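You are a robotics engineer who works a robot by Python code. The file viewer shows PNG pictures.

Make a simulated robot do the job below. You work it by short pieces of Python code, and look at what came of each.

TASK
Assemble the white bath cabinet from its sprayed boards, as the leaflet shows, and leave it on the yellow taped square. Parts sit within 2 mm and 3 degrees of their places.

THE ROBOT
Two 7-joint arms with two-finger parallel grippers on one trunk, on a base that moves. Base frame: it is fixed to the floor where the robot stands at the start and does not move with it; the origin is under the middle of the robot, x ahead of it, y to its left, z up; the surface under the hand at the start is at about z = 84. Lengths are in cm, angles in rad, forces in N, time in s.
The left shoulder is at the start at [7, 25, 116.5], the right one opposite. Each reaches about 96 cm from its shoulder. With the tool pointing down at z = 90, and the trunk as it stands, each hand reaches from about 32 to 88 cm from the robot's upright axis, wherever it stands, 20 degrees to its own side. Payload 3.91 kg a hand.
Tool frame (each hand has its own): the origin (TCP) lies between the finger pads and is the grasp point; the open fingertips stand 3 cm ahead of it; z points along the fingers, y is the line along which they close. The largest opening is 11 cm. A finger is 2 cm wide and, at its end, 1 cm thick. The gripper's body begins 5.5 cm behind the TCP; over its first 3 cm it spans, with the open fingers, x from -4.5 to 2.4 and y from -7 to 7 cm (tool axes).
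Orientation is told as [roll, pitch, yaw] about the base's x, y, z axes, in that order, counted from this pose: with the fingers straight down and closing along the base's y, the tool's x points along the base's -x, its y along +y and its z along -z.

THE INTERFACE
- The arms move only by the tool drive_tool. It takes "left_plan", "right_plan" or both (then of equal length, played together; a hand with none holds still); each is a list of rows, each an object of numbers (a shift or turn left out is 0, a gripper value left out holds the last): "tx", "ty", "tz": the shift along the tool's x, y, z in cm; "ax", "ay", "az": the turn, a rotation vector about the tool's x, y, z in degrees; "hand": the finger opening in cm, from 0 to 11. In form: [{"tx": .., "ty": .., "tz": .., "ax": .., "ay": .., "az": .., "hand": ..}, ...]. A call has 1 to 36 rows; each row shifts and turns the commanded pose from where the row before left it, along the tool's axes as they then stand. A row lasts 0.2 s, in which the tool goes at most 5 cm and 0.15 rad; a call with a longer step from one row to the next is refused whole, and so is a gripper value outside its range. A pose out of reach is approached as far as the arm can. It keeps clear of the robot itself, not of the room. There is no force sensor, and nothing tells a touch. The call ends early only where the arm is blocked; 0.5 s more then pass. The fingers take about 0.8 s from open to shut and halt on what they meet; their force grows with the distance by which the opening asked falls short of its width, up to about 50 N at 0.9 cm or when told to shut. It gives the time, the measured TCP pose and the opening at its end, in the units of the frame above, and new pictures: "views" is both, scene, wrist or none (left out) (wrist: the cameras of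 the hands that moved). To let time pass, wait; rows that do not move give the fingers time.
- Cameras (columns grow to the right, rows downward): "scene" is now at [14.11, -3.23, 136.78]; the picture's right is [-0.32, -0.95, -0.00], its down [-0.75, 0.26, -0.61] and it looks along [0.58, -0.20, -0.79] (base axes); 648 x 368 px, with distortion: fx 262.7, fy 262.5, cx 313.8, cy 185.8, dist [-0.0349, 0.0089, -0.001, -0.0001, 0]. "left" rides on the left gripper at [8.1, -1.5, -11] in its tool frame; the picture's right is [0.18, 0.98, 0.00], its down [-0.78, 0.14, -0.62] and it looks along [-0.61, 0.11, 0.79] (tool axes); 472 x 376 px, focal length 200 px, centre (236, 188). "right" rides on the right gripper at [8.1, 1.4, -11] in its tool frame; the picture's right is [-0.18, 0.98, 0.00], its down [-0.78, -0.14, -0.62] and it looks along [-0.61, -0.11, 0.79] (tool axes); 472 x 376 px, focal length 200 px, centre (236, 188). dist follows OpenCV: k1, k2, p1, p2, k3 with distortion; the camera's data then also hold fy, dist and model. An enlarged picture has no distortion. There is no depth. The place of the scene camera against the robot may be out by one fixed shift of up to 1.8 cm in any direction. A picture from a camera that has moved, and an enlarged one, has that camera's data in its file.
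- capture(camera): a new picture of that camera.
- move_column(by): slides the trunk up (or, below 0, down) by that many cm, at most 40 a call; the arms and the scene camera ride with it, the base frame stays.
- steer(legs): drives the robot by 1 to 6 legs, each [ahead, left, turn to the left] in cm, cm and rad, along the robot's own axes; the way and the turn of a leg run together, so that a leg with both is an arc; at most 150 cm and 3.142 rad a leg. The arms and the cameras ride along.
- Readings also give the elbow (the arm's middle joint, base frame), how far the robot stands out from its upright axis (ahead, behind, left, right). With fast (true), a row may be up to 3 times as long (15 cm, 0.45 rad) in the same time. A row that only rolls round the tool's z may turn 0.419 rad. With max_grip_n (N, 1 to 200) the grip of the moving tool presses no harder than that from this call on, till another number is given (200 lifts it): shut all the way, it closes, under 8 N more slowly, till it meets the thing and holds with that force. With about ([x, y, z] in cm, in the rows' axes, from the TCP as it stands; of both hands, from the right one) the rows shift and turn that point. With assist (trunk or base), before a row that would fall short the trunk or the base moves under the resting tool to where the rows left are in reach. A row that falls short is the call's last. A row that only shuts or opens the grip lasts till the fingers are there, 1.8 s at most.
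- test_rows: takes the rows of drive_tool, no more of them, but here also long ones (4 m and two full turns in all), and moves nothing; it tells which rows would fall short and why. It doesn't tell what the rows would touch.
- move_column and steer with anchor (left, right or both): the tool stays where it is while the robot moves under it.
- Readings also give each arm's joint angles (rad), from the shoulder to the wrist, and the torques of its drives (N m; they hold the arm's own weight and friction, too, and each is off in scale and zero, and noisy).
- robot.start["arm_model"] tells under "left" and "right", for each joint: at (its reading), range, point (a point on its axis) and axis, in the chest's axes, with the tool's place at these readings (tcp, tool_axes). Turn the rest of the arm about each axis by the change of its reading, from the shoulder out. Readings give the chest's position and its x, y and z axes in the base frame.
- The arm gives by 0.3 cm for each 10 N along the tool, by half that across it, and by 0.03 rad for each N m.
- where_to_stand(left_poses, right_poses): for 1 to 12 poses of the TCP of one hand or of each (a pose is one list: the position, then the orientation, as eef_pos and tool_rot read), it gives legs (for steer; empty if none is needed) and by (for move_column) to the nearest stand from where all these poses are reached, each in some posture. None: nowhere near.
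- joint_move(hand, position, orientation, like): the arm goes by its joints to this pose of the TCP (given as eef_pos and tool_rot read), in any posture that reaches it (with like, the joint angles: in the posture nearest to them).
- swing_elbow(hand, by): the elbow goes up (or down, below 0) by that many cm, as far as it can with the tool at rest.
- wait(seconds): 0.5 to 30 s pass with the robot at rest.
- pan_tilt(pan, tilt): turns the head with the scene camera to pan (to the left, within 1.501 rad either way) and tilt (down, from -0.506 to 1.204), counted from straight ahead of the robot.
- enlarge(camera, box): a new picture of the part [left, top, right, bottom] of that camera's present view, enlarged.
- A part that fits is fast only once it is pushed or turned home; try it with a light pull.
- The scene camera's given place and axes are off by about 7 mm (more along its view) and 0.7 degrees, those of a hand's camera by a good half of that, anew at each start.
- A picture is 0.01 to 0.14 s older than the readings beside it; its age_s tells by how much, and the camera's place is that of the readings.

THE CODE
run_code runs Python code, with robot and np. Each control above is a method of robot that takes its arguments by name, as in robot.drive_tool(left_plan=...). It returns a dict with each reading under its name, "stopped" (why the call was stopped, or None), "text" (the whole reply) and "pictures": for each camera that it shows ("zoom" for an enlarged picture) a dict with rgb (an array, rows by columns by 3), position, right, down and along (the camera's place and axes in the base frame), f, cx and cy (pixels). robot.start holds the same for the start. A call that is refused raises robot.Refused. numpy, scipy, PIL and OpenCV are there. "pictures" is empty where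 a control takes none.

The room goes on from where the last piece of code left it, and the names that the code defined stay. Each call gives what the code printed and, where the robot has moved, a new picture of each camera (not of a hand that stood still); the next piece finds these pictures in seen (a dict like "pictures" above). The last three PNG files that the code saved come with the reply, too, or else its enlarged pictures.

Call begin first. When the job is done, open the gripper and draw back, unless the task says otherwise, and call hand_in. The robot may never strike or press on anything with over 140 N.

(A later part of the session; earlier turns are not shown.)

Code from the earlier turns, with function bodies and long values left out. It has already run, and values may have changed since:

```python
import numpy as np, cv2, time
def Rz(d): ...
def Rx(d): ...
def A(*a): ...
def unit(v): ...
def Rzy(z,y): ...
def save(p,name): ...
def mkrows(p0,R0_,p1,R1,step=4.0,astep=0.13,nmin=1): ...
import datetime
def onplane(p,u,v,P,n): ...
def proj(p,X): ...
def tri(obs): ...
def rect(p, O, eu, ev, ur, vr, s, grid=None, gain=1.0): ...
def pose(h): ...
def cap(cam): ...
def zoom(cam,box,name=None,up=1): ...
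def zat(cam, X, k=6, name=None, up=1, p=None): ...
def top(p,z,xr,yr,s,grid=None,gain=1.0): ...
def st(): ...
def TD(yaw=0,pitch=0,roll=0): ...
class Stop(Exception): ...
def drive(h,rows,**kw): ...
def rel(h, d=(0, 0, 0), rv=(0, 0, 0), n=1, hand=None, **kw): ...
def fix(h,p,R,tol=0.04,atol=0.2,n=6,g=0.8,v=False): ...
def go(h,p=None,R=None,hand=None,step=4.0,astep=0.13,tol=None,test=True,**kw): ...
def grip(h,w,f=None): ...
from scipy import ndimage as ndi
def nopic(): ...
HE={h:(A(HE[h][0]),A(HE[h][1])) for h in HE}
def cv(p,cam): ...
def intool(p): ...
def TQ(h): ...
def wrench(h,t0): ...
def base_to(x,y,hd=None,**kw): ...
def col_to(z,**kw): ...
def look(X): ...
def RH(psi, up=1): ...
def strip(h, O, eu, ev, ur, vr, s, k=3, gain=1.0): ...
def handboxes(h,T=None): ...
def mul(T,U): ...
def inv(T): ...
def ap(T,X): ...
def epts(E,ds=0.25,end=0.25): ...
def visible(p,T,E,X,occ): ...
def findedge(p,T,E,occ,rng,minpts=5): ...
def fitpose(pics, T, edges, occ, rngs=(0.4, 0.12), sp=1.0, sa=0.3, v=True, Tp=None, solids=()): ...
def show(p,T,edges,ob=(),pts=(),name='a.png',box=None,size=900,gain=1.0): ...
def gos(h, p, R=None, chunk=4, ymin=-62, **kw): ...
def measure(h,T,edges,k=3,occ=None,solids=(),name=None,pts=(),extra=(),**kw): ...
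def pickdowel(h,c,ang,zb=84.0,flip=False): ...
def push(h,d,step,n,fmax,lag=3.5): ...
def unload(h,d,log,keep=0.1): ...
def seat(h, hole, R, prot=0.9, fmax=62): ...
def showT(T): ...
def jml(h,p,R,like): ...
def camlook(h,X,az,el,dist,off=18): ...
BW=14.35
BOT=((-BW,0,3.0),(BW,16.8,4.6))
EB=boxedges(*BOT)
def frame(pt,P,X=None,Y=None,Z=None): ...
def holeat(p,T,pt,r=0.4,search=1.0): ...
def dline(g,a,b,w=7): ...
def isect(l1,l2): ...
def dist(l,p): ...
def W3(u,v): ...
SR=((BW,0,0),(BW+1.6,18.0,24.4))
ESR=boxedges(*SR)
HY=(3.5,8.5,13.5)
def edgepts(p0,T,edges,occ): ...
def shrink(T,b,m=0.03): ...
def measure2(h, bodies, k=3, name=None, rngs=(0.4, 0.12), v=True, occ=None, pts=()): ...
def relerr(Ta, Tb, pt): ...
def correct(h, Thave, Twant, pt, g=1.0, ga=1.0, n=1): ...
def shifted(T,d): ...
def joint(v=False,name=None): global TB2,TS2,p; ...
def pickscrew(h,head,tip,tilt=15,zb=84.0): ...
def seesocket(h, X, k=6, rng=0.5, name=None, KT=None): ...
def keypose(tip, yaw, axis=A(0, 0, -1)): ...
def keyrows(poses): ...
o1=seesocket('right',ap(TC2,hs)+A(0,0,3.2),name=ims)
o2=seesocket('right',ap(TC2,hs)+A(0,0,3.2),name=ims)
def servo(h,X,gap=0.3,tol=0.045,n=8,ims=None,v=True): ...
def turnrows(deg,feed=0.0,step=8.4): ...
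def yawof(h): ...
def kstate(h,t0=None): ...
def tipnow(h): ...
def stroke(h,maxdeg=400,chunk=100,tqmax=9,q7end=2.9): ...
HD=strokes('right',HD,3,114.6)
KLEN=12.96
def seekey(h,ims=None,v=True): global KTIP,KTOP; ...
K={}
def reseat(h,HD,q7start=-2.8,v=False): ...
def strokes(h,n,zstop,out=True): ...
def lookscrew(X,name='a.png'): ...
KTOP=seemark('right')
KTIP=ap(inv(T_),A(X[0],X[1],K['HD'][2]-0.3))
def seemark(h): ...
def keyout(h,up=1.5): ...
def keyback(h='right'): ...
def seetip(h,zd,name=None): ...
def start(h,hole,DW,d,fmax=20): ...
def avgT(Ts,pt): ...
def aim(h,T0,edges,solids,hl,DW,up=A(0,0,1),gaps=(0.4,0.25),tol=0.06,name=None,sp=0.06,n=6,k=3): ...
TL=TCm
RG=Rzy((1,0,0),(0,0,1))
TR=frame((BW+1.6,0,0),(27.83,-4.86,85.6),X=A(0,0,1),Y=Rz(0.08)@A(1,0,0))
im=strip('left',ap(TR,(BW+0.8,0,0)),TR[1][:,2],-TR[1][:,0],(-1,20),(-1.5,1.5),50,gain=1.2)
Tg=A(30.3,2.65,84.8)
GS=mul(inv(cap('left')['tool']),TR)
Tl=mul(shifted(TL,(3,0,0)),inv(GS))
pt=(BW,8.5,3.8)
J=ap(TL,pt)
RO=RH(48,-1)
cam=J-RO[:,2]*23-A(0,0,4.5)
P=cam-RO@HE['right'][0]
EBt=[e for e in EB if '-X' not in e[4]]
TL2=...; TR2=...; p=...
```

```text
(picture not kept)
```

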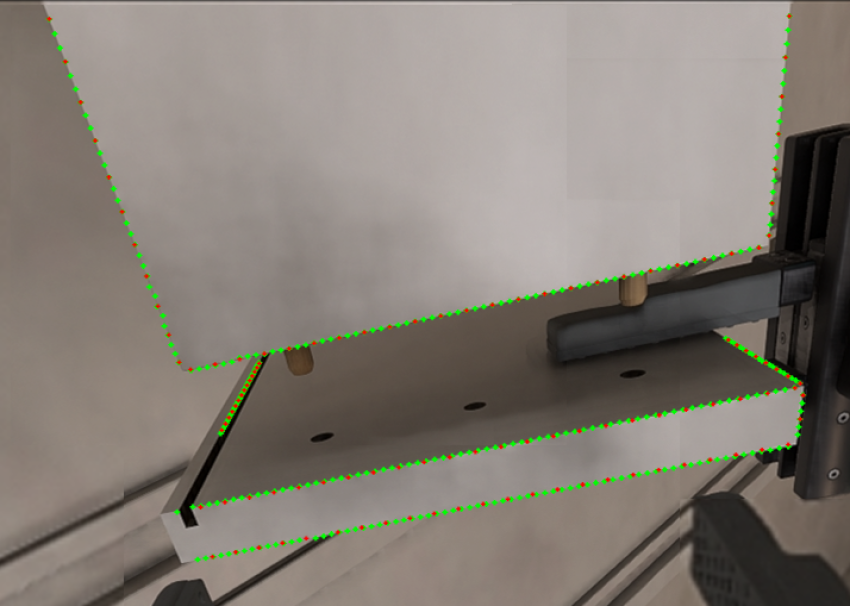

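```python
src=open('lib.py').read()
src=src.replace("def fitpose(pics,T,edges,occ,rngs=(0.4,0.12),sp=1.0,sa=0.3,v=True,Tp=None,solids=()):","def fitpose(pics,T,edges,occ,rngs=(0.4,0.12),sp=1.0,sa=0.3,v=True,Tp=None,solids=()):\n    holes=[e for e in edges if len(e)==3]; edges=[e for e in edges if len(e)==5]")
src=src.replace("""                if o: ob.append((p,E[4])+o)
""","""                if o: ob.append((p,E[4])+o)
            for c,r,nm in holes:
                X=ap(T,c)
                if any(hit(A(p['position']),X[None],b)[0] for b in oc): continue
                uv=holeat(p,T,c,r,search=1.0 if rng>0.2 else 0.5)
                if uv is not None:
                    for n in(A(1,0),A(0,1)): ob.append((p,nm,np.array([c]*4,float),np.array([uv]*4),n,np.full(4,((X-p['position'])@p['along'])/p['f'])))
""")
src=src.replace("""    for E in edges:
        x=epts(E,1.0); X+=list(ap(T,x[visible(p0,T,E,x,occ)]))
    return X""","""    for E in edges:
        if len(E)==3: X.append(ap(T,E[0])); continue
        x=epts(E,1.0); X+=list(ap(T,x[visible(p0,T,E,x,occ)]))
    return X""")
open('lib.py','w').write(src)
exec(src[src.index('def fitpose'):src.index('def show(')]); exec(src[src.index('def edgepts'):src.index('def shrink')])
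ER=[e for e in ESR if e[4]!='-X+Y']+[(A(BW,y,3.8),0.38,'h') for y in HY]
(TL2,TR2),p=measure2('right',[(TL,EBt,[BOT],0.15,0.3),(mul(pose('left'),GS),ER,[SR],0.3,0.6)],k=4); print(relerr(TL2,TR2,pt))
save(rect(p,ap(TR2,(BW,0,0)),TR2[1][:,1],TR2[1][:,0],(16,18.5),(-0.4,2),150,grid=0.5,gain=1.3),'a.png')
```

```text
fit shift [ 0.06  0.02 -0.03] turn [ 0.18  0.   -0.07] -Y-Z:19/0.001 +Y-Z:31/0.007 +X-Z:67/0.004
fit shift [ 0.07  0.04 -0.04] turn [ 0.24 -0.03 -0.13] -Y-Z:6/0.004 +Y-Z:6/0.004 -X-Z:72/0.002 +X-Z:70/0.002 -X-Y:24/0.003 h:4/0.010 h:4/0.003 h:4/0.003 h:4/0.001 h:4/0.000 h:4/0.001
(array([ 2.955, -0.011,  0.069]), array([ 0.03,  0.02, -0.02]))
at 1139 s; pictures: a.png
```

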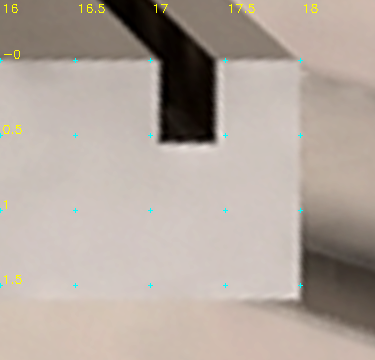

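```python
nopic(); GS=mul(inv(pose('left')),TR2); TL=TL2
ER2=[e for e in ESR if e[4]!='-X+Y']+[(A(BW,8.5,3.8),0.35,'h')]
def joint():
    global TL2,TR2
    (TL2,TR2),p=measure2('right',[(TL,EBt,[BOT],0.1,0.2),(mul(pose('left'),GS),ER2,[SR],0.15,0.4)],k=3,v=False,rngs=(0.3,0.1)); e=relerr(TL2,TR2,pt); print('joint',*e); return e
e,a=relerr(TL2,TR2,pt)
for i in range(7):
    if i>0 and np.hypot(e[1],e[2])<0.06 and abs(e[0]-1.2)<0.15 and np.abs(a).max()<0.4: break
    g=1 if i==0 else 0.7; correct('left',TR2,shifted(TL2,(1.2,0,0)),pt,g,g,n=2 if i==0 else 1); e,a=joint()
t00=TQ('left'); log=push('left',(0,0,-1),0.2,8,12); joint()
z=zat('right',J,2.2,'a.png',1.5)
```

```text
joint [ 1.158 -0.084 -0.022] [-0.05 -0.   -0.03]
joint [ 1.256 -0.01   0.034] [ 0.09  0.08 -0.12]
push 0.06/-2 0.14/-1 0.43/-1 0.50/2 0.57/6 0.62/11 0.76/13
joint [0.497 0.074 0.219] [-0.27 -0.39 -0.73]
at 1147 s; pictures: scene, right, left, n.png, a.png
```

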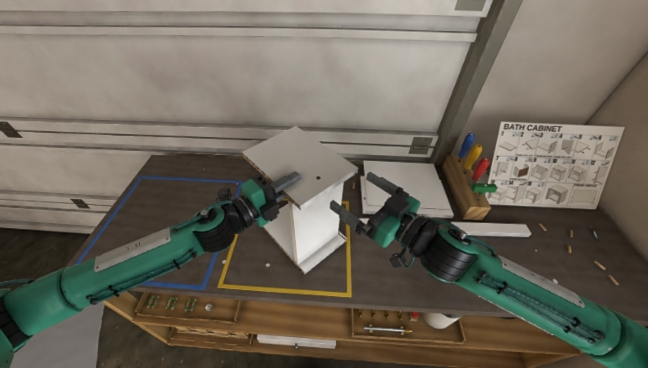

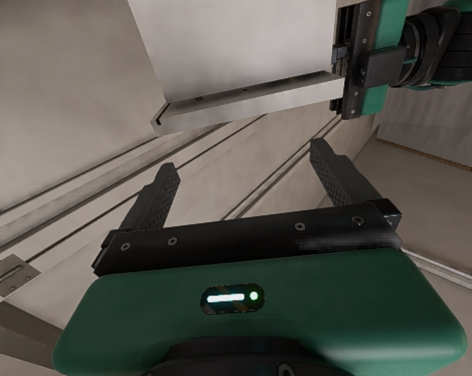

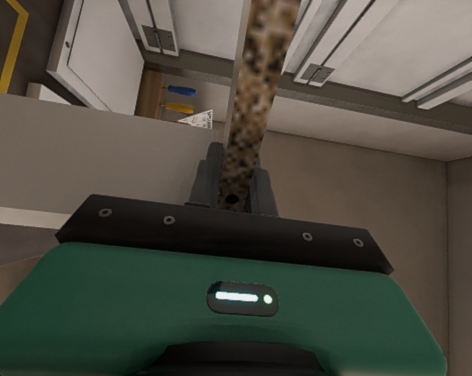

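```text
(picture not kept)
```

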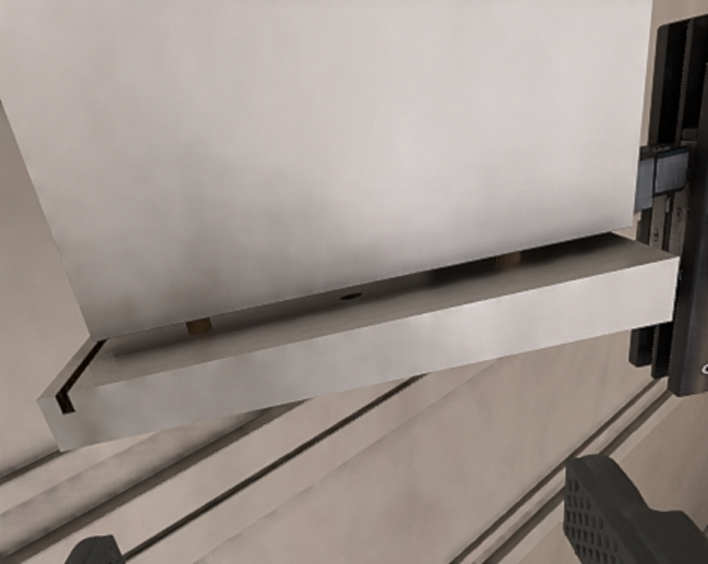

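```python
nopic(); PO=pose('right')
gos('right',PO[0]-RO[:,2]*4+A(0,0,9),RO,hand=0); gos('right',J+A(-2,-5,14),TD(45,-30)); Pp=ap(TL,(BW+1.6+0.5,9.3,3.8))+A(0,0,3)
gos('right',Pp+A(0,0,4),TD(45)); go('right',Pp+A(0,0,0.7),TD(45),step=2,tol=0.1); st()
zl0=pose('left')[0][2]; log2=push('right',(0,0,-1),0.3,14,62); print('top face',pose('right')[0][2]-3,'want',ap(TL,(BW+1.6,9,3.8))[2],'left sank',zl0-pose('left')[0][2],wrench('left',t00).round(1))
z=zat('scene',ap(TL,(BW,0,3.8)),6,'a.png')
```

```text
left [ 48.63  40.82 115.3 ] rpy [  90.4    0.  -135.1] open 1.61 q [ 0.57  0.87 -1.03  2.09 -0.55 -0.24 -0.11] elb [ 14.  85. 115.]
right [ 50.87  33.49 119.92] rpy [ 0.1  0.2 44.9] open 0.01 q [ 1.55  0.23 -1.5   1.52  1.55 -1.63  0.51] elb [ 38.  -2. 137.]
base [-7.9 30.   0.3] chestz 137.57 t 1161.6
push 0.17/0 0.60/1 0.79/0 0.95/4 0.95/9 0.90/15 0.91/22 0.92/29 0.93/35 0.95/41 0.95/47 0.95/54 0.95/60 0.95/67
top face 115.96999999999998 want 115.88384259259553 left sank 0.10999999999999943 [-5.7 -2.5  3.3]
at 1169 s; pictures: scene, right, left, n.png, a.png
```

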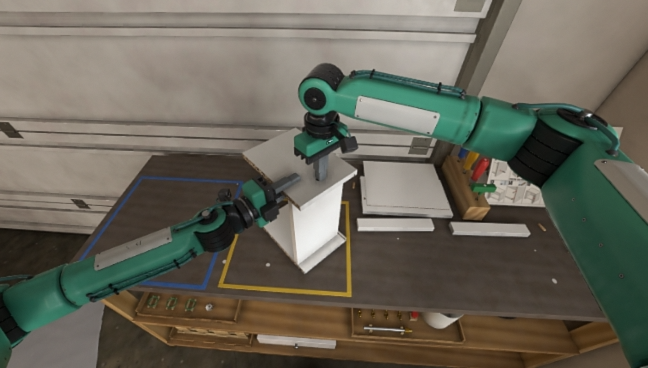

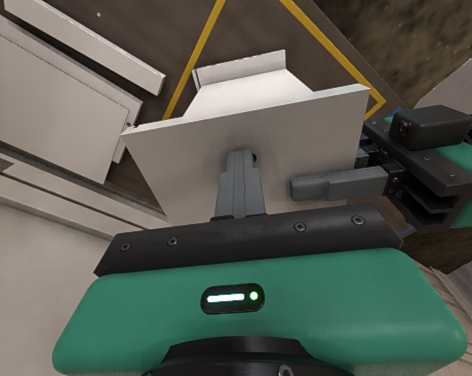

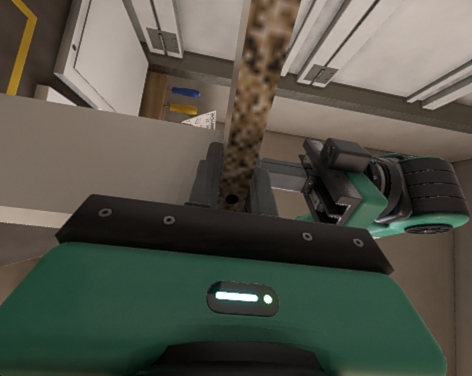

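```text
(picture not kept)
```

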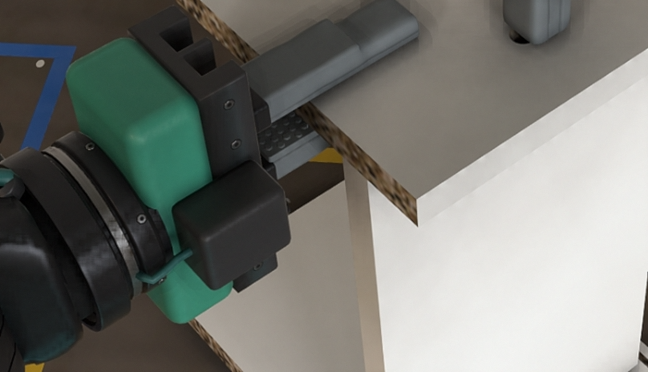

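```python
nopic(); unload('right',(0,0,-1),log2,0); rel('right',(0,0,8),n=3)
grip('left',5); rel('left',-pose('left')[1][:,2]*9,n=4)
gos('right',J+A(-4,-9,14),TD(45,-40),hand=11); gos('right',PO[0]-RO[:,2]*3+A(0,0,7),RO); go('right',PO[0]-RO[:,2]*1+A(0,0,3.5),RO)
(TL2,TR2),p=measure2('right',[(TL,[e for e in EBt if e[4]!='+X-Z'],[BOT],0.1,0.2),(TL,[e for e in ESR if e[4]!='-X+Y'],[SR],0.15,0.4)],k=3,rngs=(0.3,0.1)); print(relerr(TL2,TR2,pt))
z=zat('right',J,2.2,'a.png',1.5)
```

```text
fit shift [-0.02  0.04  0.  ] turn [-0.06 -0.03 -0.  ] +Y-Z:16/0.004
fit shift [ 0.04 -0.02  0.05] turn [-0.05 -0.04 -0.03] -Y-Z:6/0.000 +X-Z:62/0.001
(array([ 0.066,  0.09 , -0.001]), array([-0.03,  0.02,  0.  ]))
at 1180 s; pictures: scene, right, left, n.png, a.png
```

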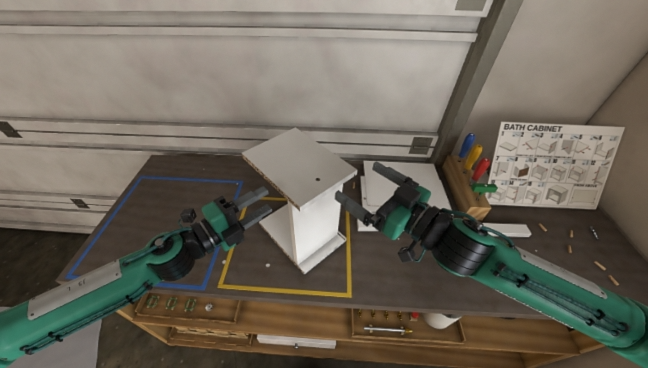

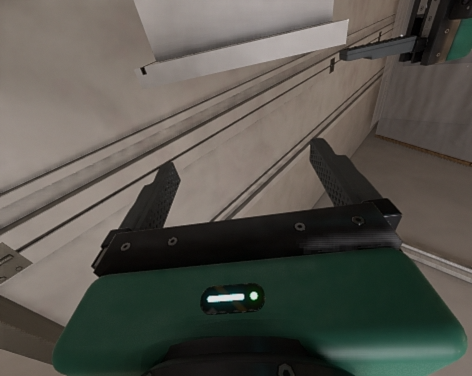

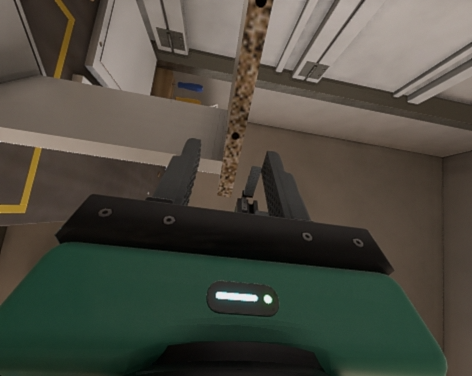

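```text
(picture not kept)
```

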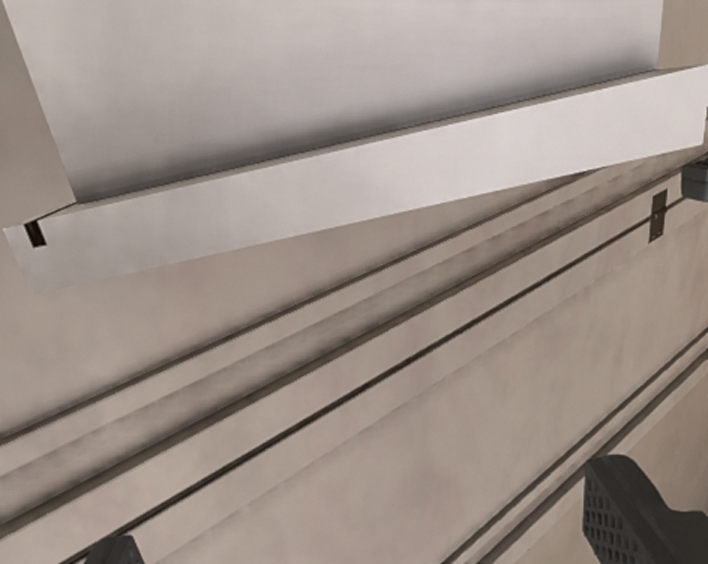

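```python
nopic(); TU=TL
gos('right',PO[0]-RO[:,2]*5+A(0,0,8),RO); gos('right',A(55,8,124),TD(10),hand=2.6); gos('right',A(58,-8,120),TD(0))
go('left',A(42,52,128),pose('left')[1]); go('left',A(48,56,131),RH(-35,1)); st()
col_to(131); base_to(2.5,0,-3); st()
gos('right',A(66,-55,104),TD(-8,10)); gos('right',A(64.5,-61.5,93),TD(-11,15)); st()
z=zat('right',A(62.3,-61.5,84.4),3); im=top(z,84.42,(59,66),(-63.5,-59.5),70,grid=1,gain=1.4); save(im,'a.png')
```

```text
left [ 47.92  56.1  131.1 ] rpy [-89.2  89.7  56. ] open 4.98 q [ 1.2   1.39 -1.36  2.29 -0.43 -0.3  -1.3 ] elb [  7.  95. 134.]
right [ 57.81  -8.25 119.91] rpy [ 0.1 -0.1 -0.1] open 2.63 q [ 1.44  0.93 -1.33  1.47  1.48 -1.69  0.54] elb [ 25. -25. 134.]
base [-7.9 30.   0.3] chestz 137.38 t 1193.4
left [ 59.6   22.8  124.65] rpy [-118.2   89.7   23.9] open 4.98 q [ 1.2   1.39 -1.38  2.29 -0.46 -0.3  -1.27] elb [ 21.  63. 128.]
right [ 65.96 -42.04 113.61] rpy [ 0.1 -0.2 -3.2] open 2.63 q [ 1.44  0.93 -1.35  1.47  1.48 -1.68  0.54] elb [ 32. -57. 129.]
base [ 2.4 -0.1 -2.9] chestz 131.34 t 1197.6
left [ 59.67  22.41 124.59] rpy [-91.3  89.8  50.7] open 4.98 q [ 1.2   1.39 -1.38  2.29 -0.46 -0.3  -1.27] elb [ 22.  63. 128.]
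right [ 64.43 -61.53  92.96] rpy [  0.2  15.1 -10.6] open 2.63 q [ 1.2   0.8  -1.4   0.68  1.49 -1.57  0.  ] elb [ 34. -54. 121.]
base [ 2.4 -0.1 -2.9] chestz 131.36 t 1201.1
at 1201 s; pictures: scene, right, left, n.png, a.png
```

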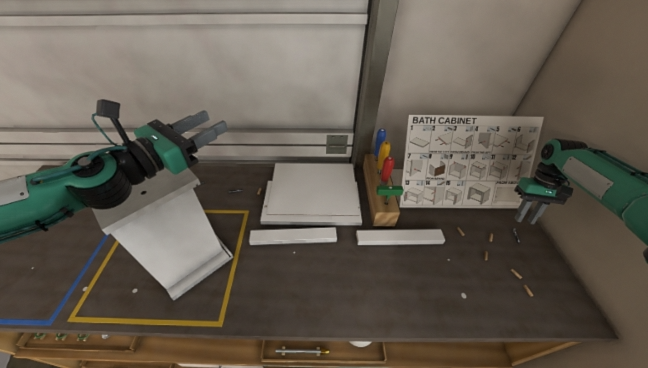

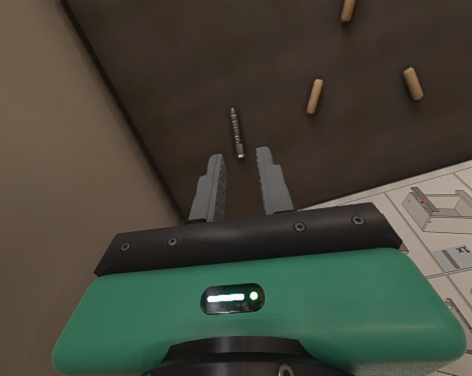

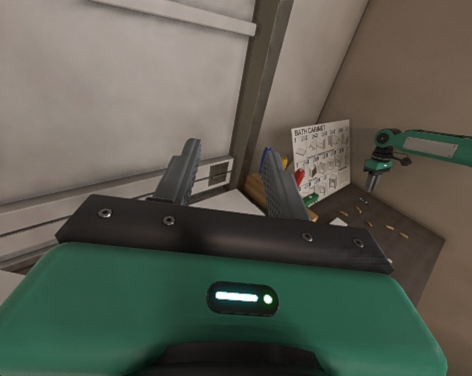

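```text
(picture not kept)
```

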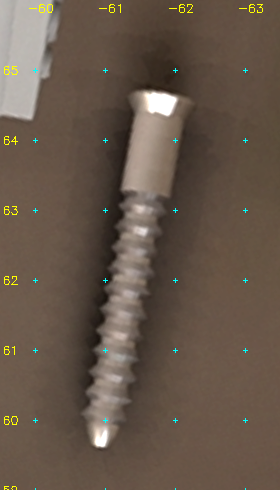

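```python
nopic(); rel('left',(0,0,7),n=2)
SH,ST=pickscrew('right',(64.63,-61.82),(59.66,-60.92)); print(SH,ST)
z=intool(zoom('right',[190,85,290,180])); show(z,None,None,pts=[SH,ST],name='a.png',box=[130,60,350,376],size=320,gain=1.3)
gos('right',A(65,-50,108),TD(0,5)); gos('right',A(64,-36,120),TD(0,0))
col_to(140); base_to(-7,32,0); st()
gos('right',A(50,28,127),TD(45,-10)); hs=(BW+1.6,8.5,3.8)
E=[e for e in ESR if '+X' in e[4]]+[(A(hs),0.5,'h')]
(TU,),p=measure2('right',[(TU,E,[SR],0.3,0.3)]); showT(TU); hole=ap(TU,hs); print(hole)
```

```text
grip 0.52 off [ 0.23 -0.    0.06]
[-1.33079773  0.07        2.48040939] [3.49570474 0.07       3.97671393]
left [ 49.14  57.05 140.34] rpy [-84.1  89.8  60.7] open 4.98 q [ 1.52  1.4  -1.51  2.31  0.03 -0.29 -1.61] elb [  9.  96. 140.]
right [ 56.41  -0.97 128.43] rpy [-0.1  0.2  2.6] open 0.52 q [ 1.51  0.87 -1.29  1.58  1.53 -1.8   0.65] elb [ 28. -22. 139.]
base [-7.2 32.1 -0.1] chestz 140.32 t 1218.4
fit shift [-0.09  0.02  0.04] turn [-0.47  0.02  0.4 ] +X-Z:72/0.004 +X-Y:63/0.002 +X+Y:27/0.002 h:4/0.001 h:4/0.024
o [41.5  37.28 99.97] X [0.    0.005 1.   ] Y [ 0.706 -0.709  0.003] Z [ 0.709  0.706 -0.003]
[ 50.19439639  34.01025066 115.93514253]
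at 1221 s; pictures: scene, right, left, n.png, a.png
```

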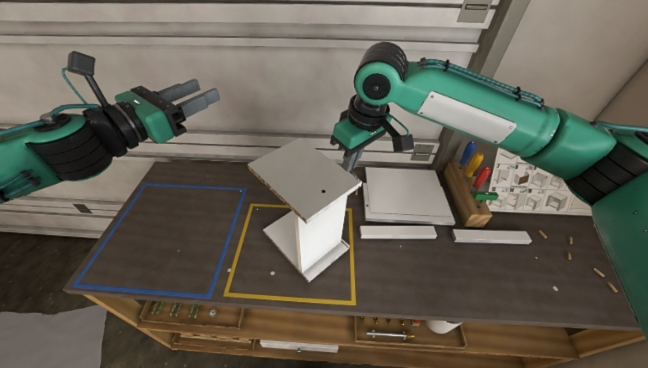

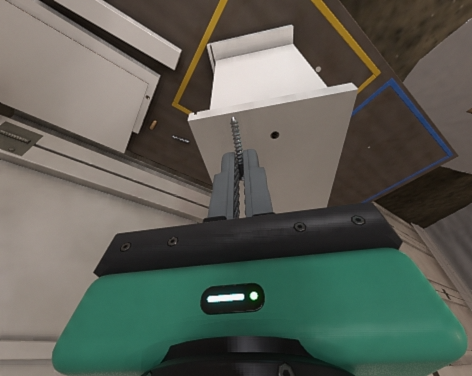

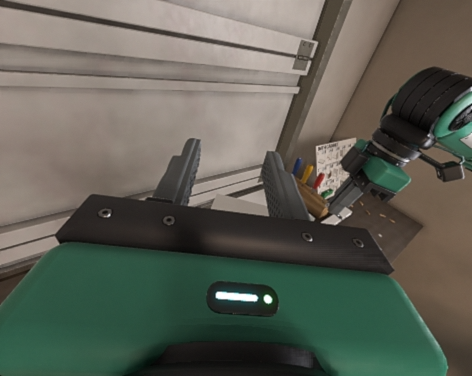

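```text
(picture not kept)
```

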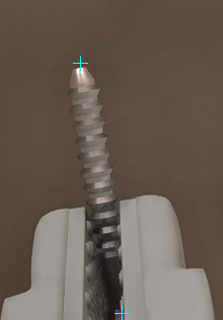

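```python
lib31=r'''
def setscrew(h,hole,psi,SH,ST,name='a.png'):
    ax=unit(ST-SH); tl=np.degrees(np.arctan2(ax[2],ax[0])); RS=TD(psi,-(90-tl)); P=hole+A(0,0,7)-RS@ST
    gos(h,P+A(0,0,3)-RS[:,2]*2,TD(psi,-40)); gos(h,P,RS); gos(h,hole+A(0,0,2)-RS@ST,RS,step=2); fix(h,hole+A(0,0,0.5)-RS@ST,RS,tol=0.08)
    z1=zat('scene',hole,8)
    log=push(h,(0,0,-1),0.25,12,9,lag=0.45); dep=hole[2]-ap(pose(h),ST)[2]; print('tip depth',dep); unload(h,(0,0,-1),log)
    if dep<1.2: save(z1,name); raise Stop('screw not in')
    grip(h,2.5); rel(h,-RS[:,2]*3+A(0,0,1),n=2); rel(h,(0,0,7),n=2); z2=zat('scene',hole,8); save(np.hstack([z1['rgb'][50:320,190:450],z2['rgb'][50:320,190:450]]),name)
def getkey(h='right'):
    global KTOP,KTIP
    gos(h,A(69.2,-20.6,108),TD(0),hand=9.6); go(h,A(69.2,-20.6,101),TD(0),tol=0.12)
    z=zat(h,A(69.3,-20.6,97.46),3); im=top(z,97.46,(66,73),(-26,-15),40).astype(np.float32); L,n=ndi.label(ndi.binary_opening(im[...,0]/(im[...,1]+8)>0.8,iterations=2))
    c=min([(abs((L==i).sum()/1600-0.53),ndi.center_of_mass(L==i)) for i in range(1,n+1)]); m=A(73-c[1][0]/40,-15-c[1][1]/40,97.46)
    g=(im[...,1]>im[...,0]*1.4); g=ndi.binary_fill_holes(g); cols=np.arange(int(c[1][1])-110,int(c[1][1])+110); far=[np.nonzero(g[:,k])[0].min() for k in cols]; ang=np.degrees(np.arctan(-np.polyfit(cols,far,1)[0]))
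    print('key',m.round(2),'angle %.1f'%ang,round(c[0],2))
    if c[0]>0.2 or abs(ang)>25: raise Stop('key not found')
    KP=A(m[0],m[1],97.1); R=TD(ang); go(h,KP+A(0,0,1),R,step=1.5); fix(h,KP,R,tol=0.07,atol=0.3)
    print(grip(h,0)); T=cap(h)['tool']; KTOP=A(ap(inv(T),m)[0],0.06,T[0][2]-97.46); KTIP=A(KTOP[0]-0.1,-0.05,KTOP[2]+KLEN)
    go(h,KP+A(0,0,3),R,step=1); go(h,KP+A(0,0,11),R,step=2)
'''
open('lib.py','a').write(lib31); exec(lib31)
nopic(); setscrew('right',hole,45,SH,ST); st()
```

```text
fix: far off [0.07 0.09 1.54]
push 0.26/-0 0.44/1 0.67/1 0.92/-0 1.13/1 1.39/0 1.55/0 1.99/1 2.21/1 2.42/1 2.45/8 2.96/2
tip depth 0.9329547531482518
Traceback (most recent call last):
  File "code111", line 22, in <module>
    nopic(); setscrew('right',hole,45,SH,ST); st()
             ~~~~~~~~^^^^^^^^^^^^^^^^^^^^^^^
Stop: screw not in
at 1234 s; pictures: scene, right, left, n.png, a.png
```

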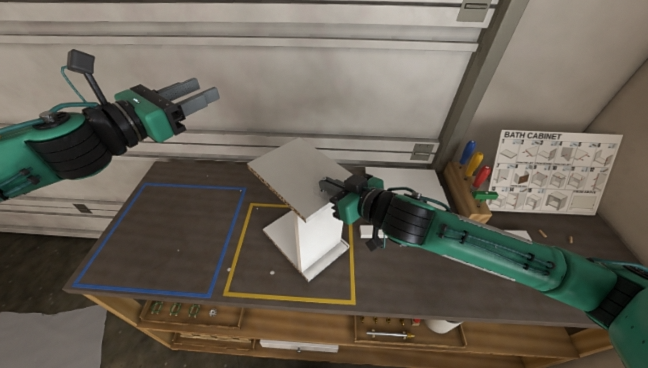

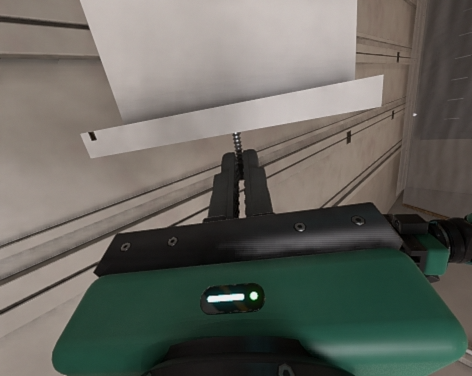

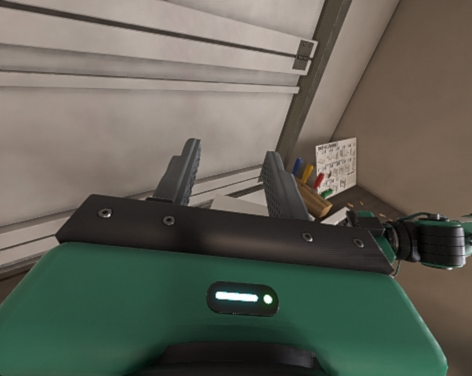

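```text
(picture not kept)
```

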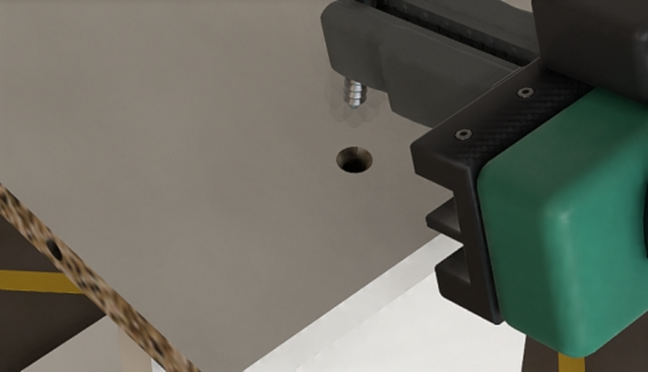

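```python
nopic(); src=open('lib.py').read().replace("gos(h,hole+A(0,0,2)-RS@ST,RS,step=2); fix(h,hole+A(0,0,0.5)-RS@ST,RS,tol=0.08)","gos(h,hole+A(0,0,1.2)-RS@ST,RS,step=2); go(h,hole+A(0,0,0.5)-RS@ST,RS,tol=0.08)")
open('lib.py','w').write(src); exec(src[src.index('def setscrew'):])
log=push('right',(0,0,-1),0.25,8,9,lag=0.45); print(hole[2]-ap(pose('right'),ST)[2]); unload('right',(0,0,-1),log)
RS=pose('right')[1]; grip('right',2.5); rel('right',-RS[:,2]*3+A(0,0,1),n=2); rel('right',(0,0,7),n=2); z=zat('scene',hole,8,'a.png')
gos('right',A(52,12,129),TD(30,-30)); gos('right',A(58,-2,124),TD(0))
col_to(138); base_to(-1,10,-10); st()
getkey(); gos('right',A(60,-22,116),TD(0)); gos('right',A(58,-24,133),TD(0)); ims=[]; seekey('right',ims); save(ims[0],'b.png')
```

```text
push 0.19/1 0.32/2 0.83/2 1.14/2 1.03/6 1.07/12
1.9726894151982464
left [ 58.93  25.28 137.99] rpy [-104.4   89.9   30.5] open 4.98 q [ 1.48  1.4  -1.48  2.31  0.04 -0.29 -1.62] elb [ 25.  70. 138.]
right [ 57.48 -34.96 121.84] rpy [-0.2 -0.1 -9.9] open 2.52 q [ 1.44  0.87 -1.3   1.53  1.48 -1.73  0.64] elb [ 24. -50. 135.]
base [-0.5  9.7 -9.8] chestz 138.27 t 1249.2
key [ 69.85 -20.84  97.46] angle 0.3 0.04
7.54
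 key top [ 0.04  0.07 -0.3 ] mark 0.903 tip [ 1.000e-02 -1.300e-01  1.266e+01] 0.87 0.37
at 1268 s; pictures: scene, right, left, n.png, a.png, b.png
```

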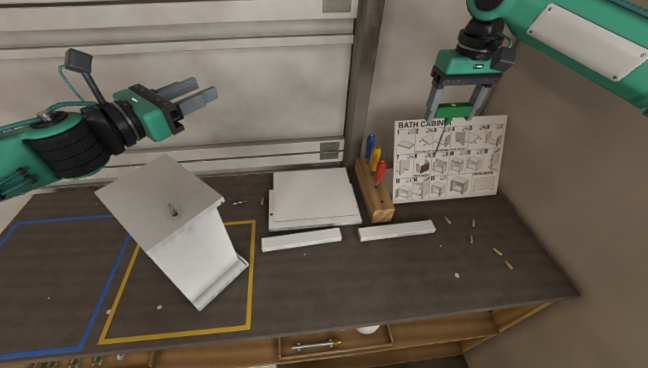

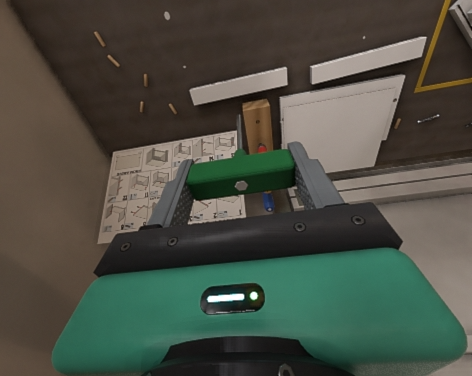

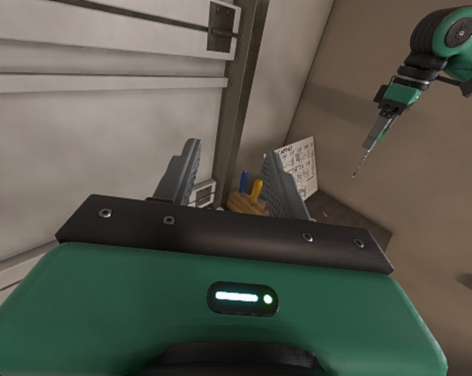

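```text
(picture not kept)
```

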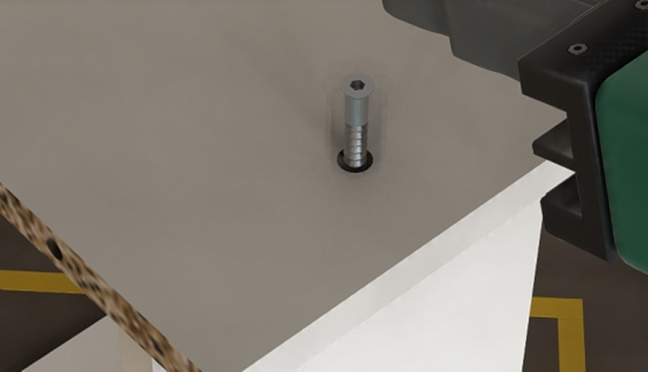

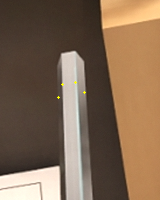

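```python
nopic(); KTIP[0]=0.55; ims=[]; seekey('right',ims)
gos('right',A(52,-24,137),TD(0)); col_to(144); base_to(-4,36,0); st()
Rg=RH(-45,1); Tg=ap(TU,(0,4.4,3.8)); Tg[2]=99.95
go('left',Tg-Rg[:,2]*15+A(0,0,30),Rg); go('left',Tg-Rg[:,2]*12+A(0,0,5),Rg); go('left',Tg-Rg[:,2]*9,Rg,hand=4); go('left',Tg,Rg,step=2,tol=0.07); print(grip('left',0)); st()
gos('right',hole+A(0,0,21),TD(0)); seekey('right',ims)
(TU,),p=measure2('right',[(TU,E[:-1],[SR],0.3,0.3)],occ=handboxes('left')+handboxes('right')+[(ap(pose('right'),(0,0,1)),pose('right')[1],A(1.2,4,1.5))]); hole=ap(TU,hs); print(hole); GL=mul(inv(cap('left')['tool']),TU)
i2=[]; o1=seesocket('right',hole+A(0,0,3.1),name=i2); gos('right',hole+A(0,0,21),TD(90)); gos('right',hole+A(0,0,21),TD(175)); o2=seesocket('right',hole+A(0,0,3.1),name=i2); print(o1[:3],o2[:3])
HD,e=tri([(o[3],*proj(o[3],o[0])) for o in (o1,o2)]); print(HD,e); save(np.hstack([x[:200] for x in ims+i2]),'a.png'); look(hole); st()
```

```text
key top [ 0.04  0.07 -0.3 ] mark 0.902 tip [ 0.55 -0.05 12.66] 0.85 0.78
left [ 52.02  61.44 144.24] rpy [-114.3   89.9   30.5] open 4.98 q [ 1.49  1.4  -1.48  2.31  0.03 -0.29 -1.62] elb [ 11. 100. 144.]
right [ 53.32  11.79 143.34] rpy [-0.2 -0.2  9.3] open 7.54 q [ 1.86  0.8  -1.49  1.73  1.82 -1.82  0.79] elb [ 31. -17. 153.]
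base [-4.2 35.8 -0.3] chestz 144.4 t 1274.0
left hand would fall short: row 4, 5, 6, 7 (row 4: joint 4 at its end (1 is at the shoulder); short by 0.5 cm and 0.0 rad; the last pose is in reach with the trunk moved by 5.0 cm; with assist the robot looks for a place from which the rows are in reach)
Traceback (most recent call last):
  File "code113", line 4, in <module>
    go('left',Tg-Rg[:,2]*15+A(0,0,30),Rg); go('left',Tg-Rg[:,2]*12+A(0,0,5),Rg); go('left',Tg-Rg[:,2]*9,Rg,hand=4); go('left',Tg,Rg,step=2,tol=0.07); print(grip('left',0)); st()
    ~~^^^^^^^^^^^^^^^^^^^^^^^^^^^^^^^^^^^
Stop: reach
at 1274 s; pictures: scene, right, left, n.png
```

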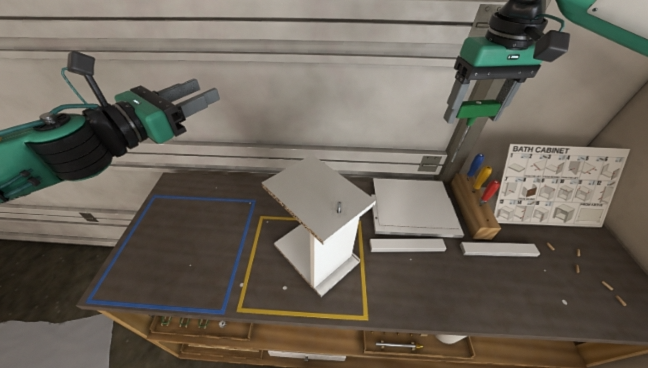

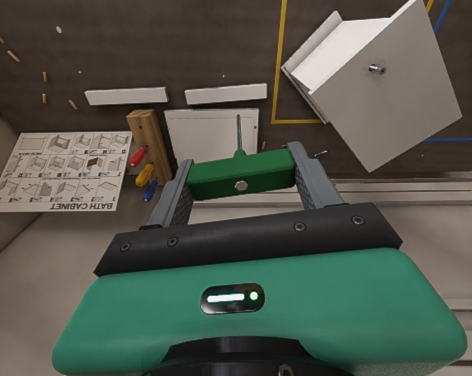

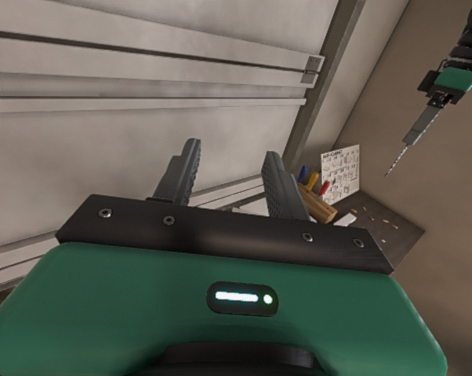

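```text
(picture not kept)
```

```python
nopic(); go('left',A(45,57,118),Rg); go('left',A(41,48,104),Rg); go('left',Tg-Rg[:,2]*9,Rg,hand=4); go('left',Tg,Rg,step=2,tol=0.07); print(grip('left',0)); st()
gos('right',hole+A(0,0,21),TD(0)); seekey('right',ims)
(TU,),p=measure2('right',[(TU,E[:-1],[SR],0.3,0.3)],occ=handboxes('left')+handboxes('right')+[(ap(pose('right'),(0,0,1)),pose('right')[1],A(1.2,4,1.5))]); hole=ap(TU,hs); print(hole); GL=mul(inv(cap('left')['tool']),TU)
i2=[]; o1=seesocket('right',hole+A(0,0,3.1),name=i2); gos('right',hole+A(0,0,21),TD(90)); gos('right',hole+A(0,0,21),TD(175)); o2=seesocket('right',hole+A(0,0,3.1),name=i2); print(o1[:3],o2[:3])
HD,e=tri([(o[3],*proj(o[3],o[0])) for o in (o1,o2)]); print(HD,e); save(np.hstack([x[:200] for x in ims+i2]),'a.png'); look(hole); st()
```

```text
1.59
left [47.21 37.07 99.93] rpy [ 27.2  89.6 162.2] open 1.59 q [ 0.45  0.59 -1.36  1.67 -1.66 -0.48 -0.82] elb [ 18.  82. 114.]
right [ 53.31  11.6  143.36] rpy [-0.1 -0.2  9.3] open 7.54 q [ 1.86  0.8  -1.49  1.73  1.82 -1.82  0.79] elb [ 31. -17. 153.]
base [-4.2 35.8 -0.3] chestz 144.35 t 1284.6
 key top [ 0.04  0.07 -0.3 ] mark 0.905 tip [ 0.53 -0.05 12.66] 0.72 0.65
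fit shift [-0.08 -0.01 -0.01] turn [0.01 0.11 0.1 ] +X+Z:29/0.002 +X-Y:97/0.003 +X+Y:26/0.014
[ 50.13596761  33.99238234 115.93365614]
(array([ 50.18596761,  34.18238234, 119.03365614]), np.float64(41.929272055024796), (0.04, 0.035)) (array([ 50.37596761,  34.18238234, 119.03365614]), np.float64(42.001030865284804), (0.04, 0.033))
[ 50.28284388  34.18974817 118.70753757] [0.02, 0.02]
left [47.24 37.03 99.98] rpy [ 119.4   90.  -105.6] open 1.59 q [ 0.45  0.59 -1.35  1.68 -1.66 -0.48 -0.83] elb [ 18.  81. 113.]
right [ 50.08  33.85 137.02] rpy [  0.2  -0.3 174.8] open 7.54 q [ 1.68  0.36 -1.39  1.72  1.71 -1.77 -1.67] elb [ 40.  -2. 149.]
base [-4.2 35.8 -0.3] chestz 144.11 t 1298.6
at 1299 s; pictures: scene, right, left, n.png, a.png
```

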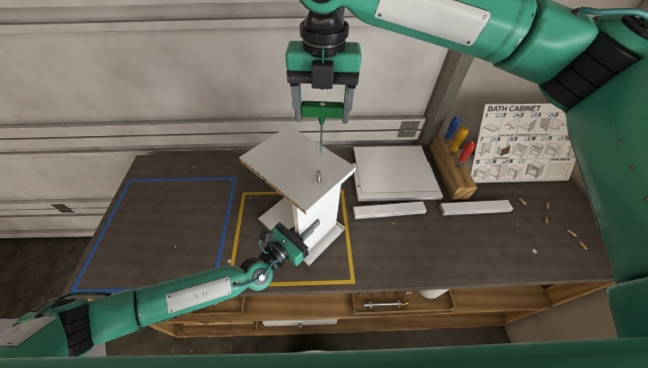

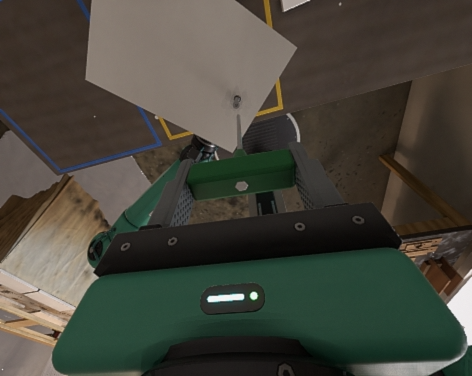

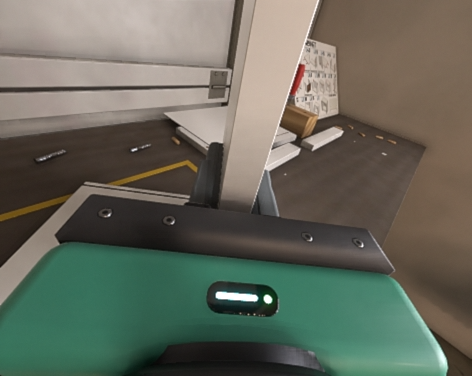

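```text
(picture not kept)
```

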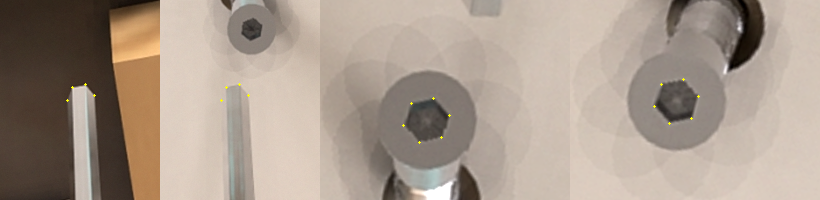

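```python
lib32=r'''
def firststroke(h,HD,hole):
    X,dep,ang,sc,tr=reseat(h,HD); t=tipnow(h); print('seat',round(dep,2)); d=hole-X; d[2]=0; rel(h,d*0.85)
    done,tq=stroke(h,tqmax=1.0); t2=tipnow(h); K['HD']=A(hole[0],hole[1],t2[2]+0.31); print('turned',round(done),tq,'sank %.2f'%(t[2]-t2[2]),K['HD'].round(2))
'''
open('lib.py','a').write(lib32); exec(lib32)
nopic(); t0=time.time()
try: firststroke('right',A(50.28,34.19,118.95),hole); strokes('right',3,hole[2]+0.25)
finally: lookscrew(K['HD']); print(time.time()-t0)
```

```text
key top [ 0.04  0.07 -0.32] mark 0.898 tip [ 0.54 -0.05 12.64] 0.88 0.75
not seated 0.13 [ 0.02  0.02 -0.02] 41 (0.04, 0.036)
 key top [ 0.04  0.07 -0.31] mark 0.894 tip [ 0.53 -0.05 12.65] 0.88 0.73
seat 0.26
turned 277 [0.14, 0.23, 0.26] sank 0.13 [ 50.14  33.99 118.87]
 key top [ 0.04  0.07 -0.32] mark 0.893 tip [ 0.53 -0.05 12.64] 0.87 0.71
seat 0.28 turned 300 tq [0.17, 0.31, 0.25] sank 0.23 head [ 50.28  34.05 118.64]
 key top [ 0.04  0.07 -0.32] mark 0.901 tip [ 0.54 -0.05 12.64] 0.86 0.66
seat 0.35 turned 308 tq [0.33, 0.31, 0.3, 0.3] sank 0.24 head [ 50.23  34.13 118.38]
 key top [ 0.04  0.07 -0.32] mark 0.901 tip [ 0.53 -0.05 12.64] 0.88 0.71
seat 0.35 turned 300 tq [0.37, 0.46, 0.44] sank 0.28 head [ 50.24  34.15 118.11]
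411.9166760444641
at 1390 s; pictures: scene, right, left, n.png, a.png
```

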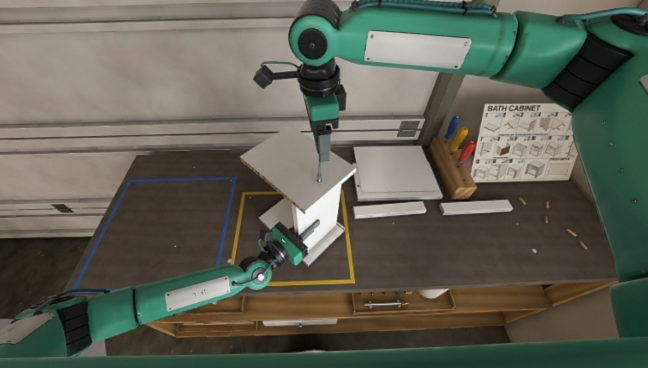

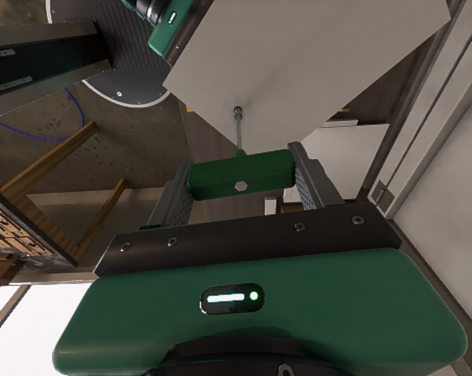

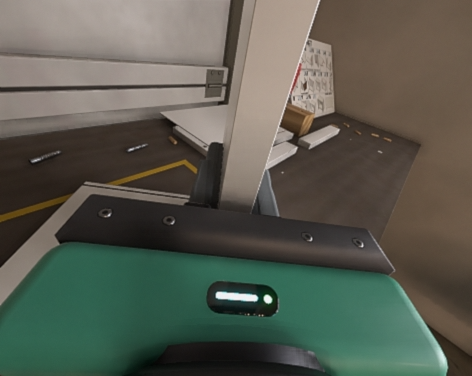

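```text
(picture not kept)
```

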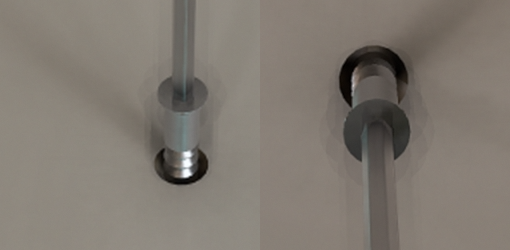

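```python
lib33=r'''
def strokes(h,n,zstop,out=True):
    for i in range(n):
        if out or i: keyout(h)
        HD=K['HD']; X,dep,ang,sc,tr=reseat(h,HD); z0=tipnow(h)[2]
        if KTOP[2]>0.8: raise Stop('key slipped; it is seated now')
        room=(HD[2]-zstop)/0.3*360
        done,tq=stroke(h,maxdeg=room,chunk=155,tqmax=1.3); t=tipnow(h); K['HD']=HD=A(X[0],X[1],0.3*(t[2]+0.33)+0.7*(HD[2]-0.3*done/360))
        print('seat %.2f turned %.0f tq %s sank %.2f head %s'%(dep,done,tq,z0-t[2],HD.round(2)))
        if HD[2]-zstop<0.06 or tq[-1]>1.3: break
def tighten(h,tq=1.4):
    for i in range(3):
        keyout(h); X,dep,ang,sc,tr=reseat(h,K['HD']); done,t=stroke(h,chunk=10,tqmax=tq-0.15); K['HD']=A(X[0],X[1],K['HD'][2]-0.3*done/360); print('seat %.2f turned %.0f'%(dep,done),t,K['HD'].round(2))
        if t[-1]>tq-0.15:
            for j in range(3):
                if TQ(h)[6]>tq+0.1: break
                drive(h,turnrows(1.5)); print(TQ(h)[6],end=' ')
            return True
    return False
'''
open('lib.py','a').write(lib33); exec(lib33)
nopic(); t0=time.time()
try: strokes('right',5,hole[2]+0.15)
finally: lookscrew(K['HD']); print(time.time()-t0,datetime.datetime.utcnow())
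```

```text
key top [ 0.04  0.07 -0.31] mark 0.893 tip [ 0.53 -0.05 12.65] 0.87 0.60
seat 0.33 turned 310 tq [0.42, 0.48] sank 0.29 head [ 50.2   34.12 117.85]
 key top [ 0.04  0.07 -0.31] mark 0.899 tip [ 0.52 -0.05 12.65] 0.86 0.58
seat 0.25 turned 306 tq [0.49, 0.62] sank 0.30 head [ 50.17  34.15 117.6 ]
 key top [ 0.04  0.07 -0.31] mark 0.900 tip [ 0.53 -0.04 12.65] 0.86 0.56
seat 0.34 turned 306 tq [0.57, 0.66] sank 0.25 head [ 50.16  34.13 117.34]
 key top [ 0.04  0.07 -0.31] mark 0.901 tip [ 0.53 -0.05 12.65] 0.87 0.57
seat 0.36 turned 305 tq [0.62, 0.72] sank 0.20 head [ 50.28  34.19 117.1 ]
 key top [ 0.04  0.07 -0.31] mark 0.893 tip [ 0.53 -0.05 12.65] 0.86 0.54
seat 0.27 turned 306 tq [0.7, 0.76] sank 0.31 head [ 50.17  34.1  116.84]
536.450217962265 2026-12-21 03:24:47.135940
at 1506 s; pictures: scene, right, left, n.png, a.png
```

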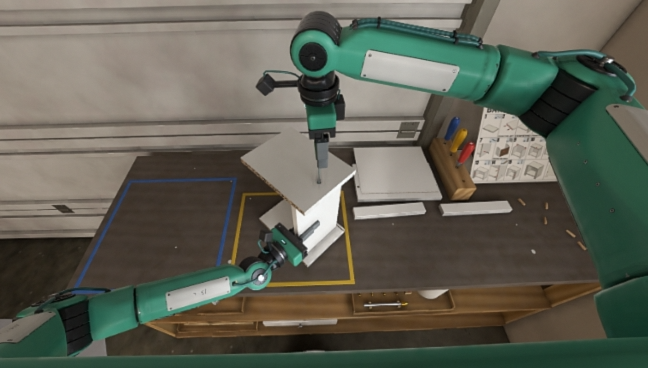

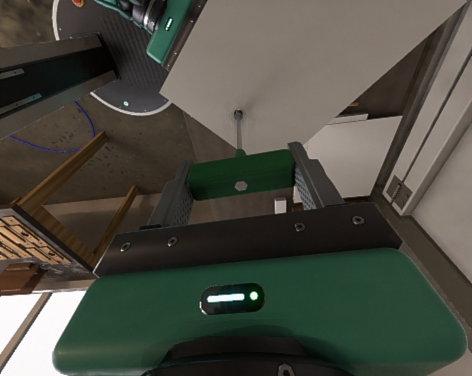

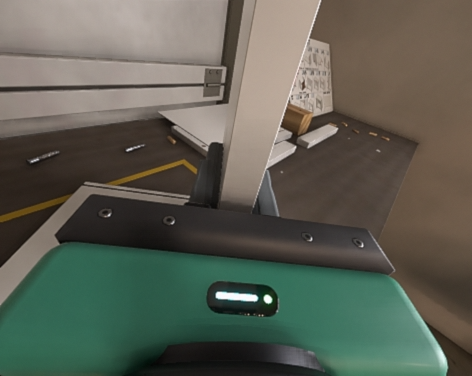

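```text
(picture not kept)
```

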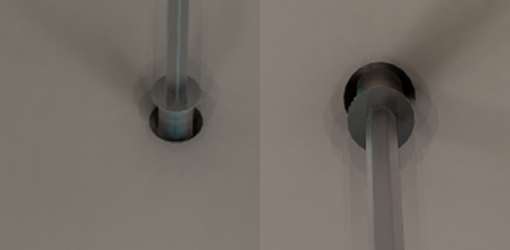

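```python
nopic()
try:
    strokes('right',3,hole[2]+0.12); print(tighten('right')); keyout('right',3)
finally: lookscrew(K['HD'])
```

```text
key top [0.04 0.06 0.25] mark 0.897 tip [ 4.900e-01 -1.000e-02  1.321e+01] 0.82 0.59
not seated -0.01 [0.01 0.01 0.05] 6 (0.04, 0.031)
 key top [0.04 0.06 0.25] mark 0.896 tip [ 4.700e-01 -1.000e-02  1.321e+01] 0.85 0.59
seat 0.29 turned 305 tq [0.8, 0.87] sank 0.28 head [ 50.07  34.18 116.59]
 key top [0.04 0.07 0.88] mark 0.895 tip [ 0.53 -0.05 13.84] 0.82 0.52
Traceback (most recent call last):
  File "code117", line 3, in <module>
    strokes('right',3,hole[2]+0.12); print(tighten('right')); keyout('right',3)
    ~~~~~~~^^^^^^^^^^^^^^^^^^^^^^^^
Stop: key slipped; it is seated now
at 1547 s; pictures: scene, right, left, n.png, a.png
```

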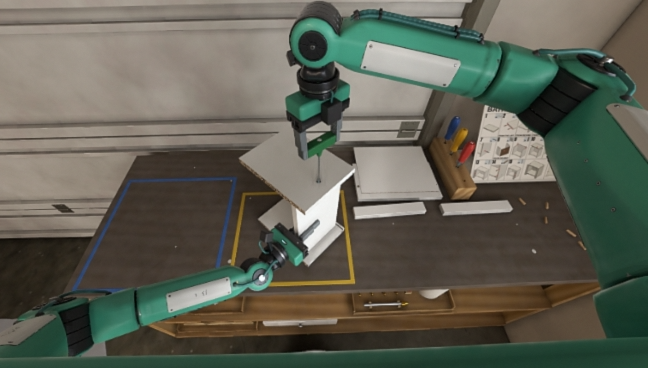

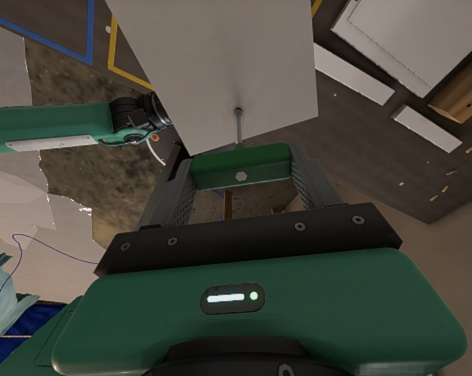

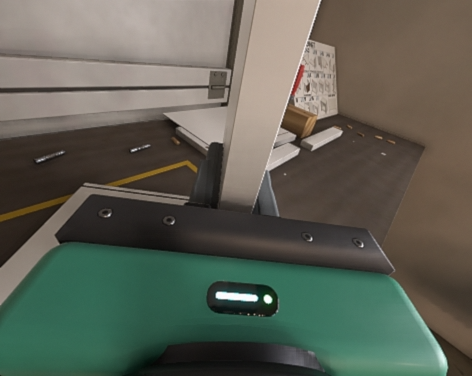

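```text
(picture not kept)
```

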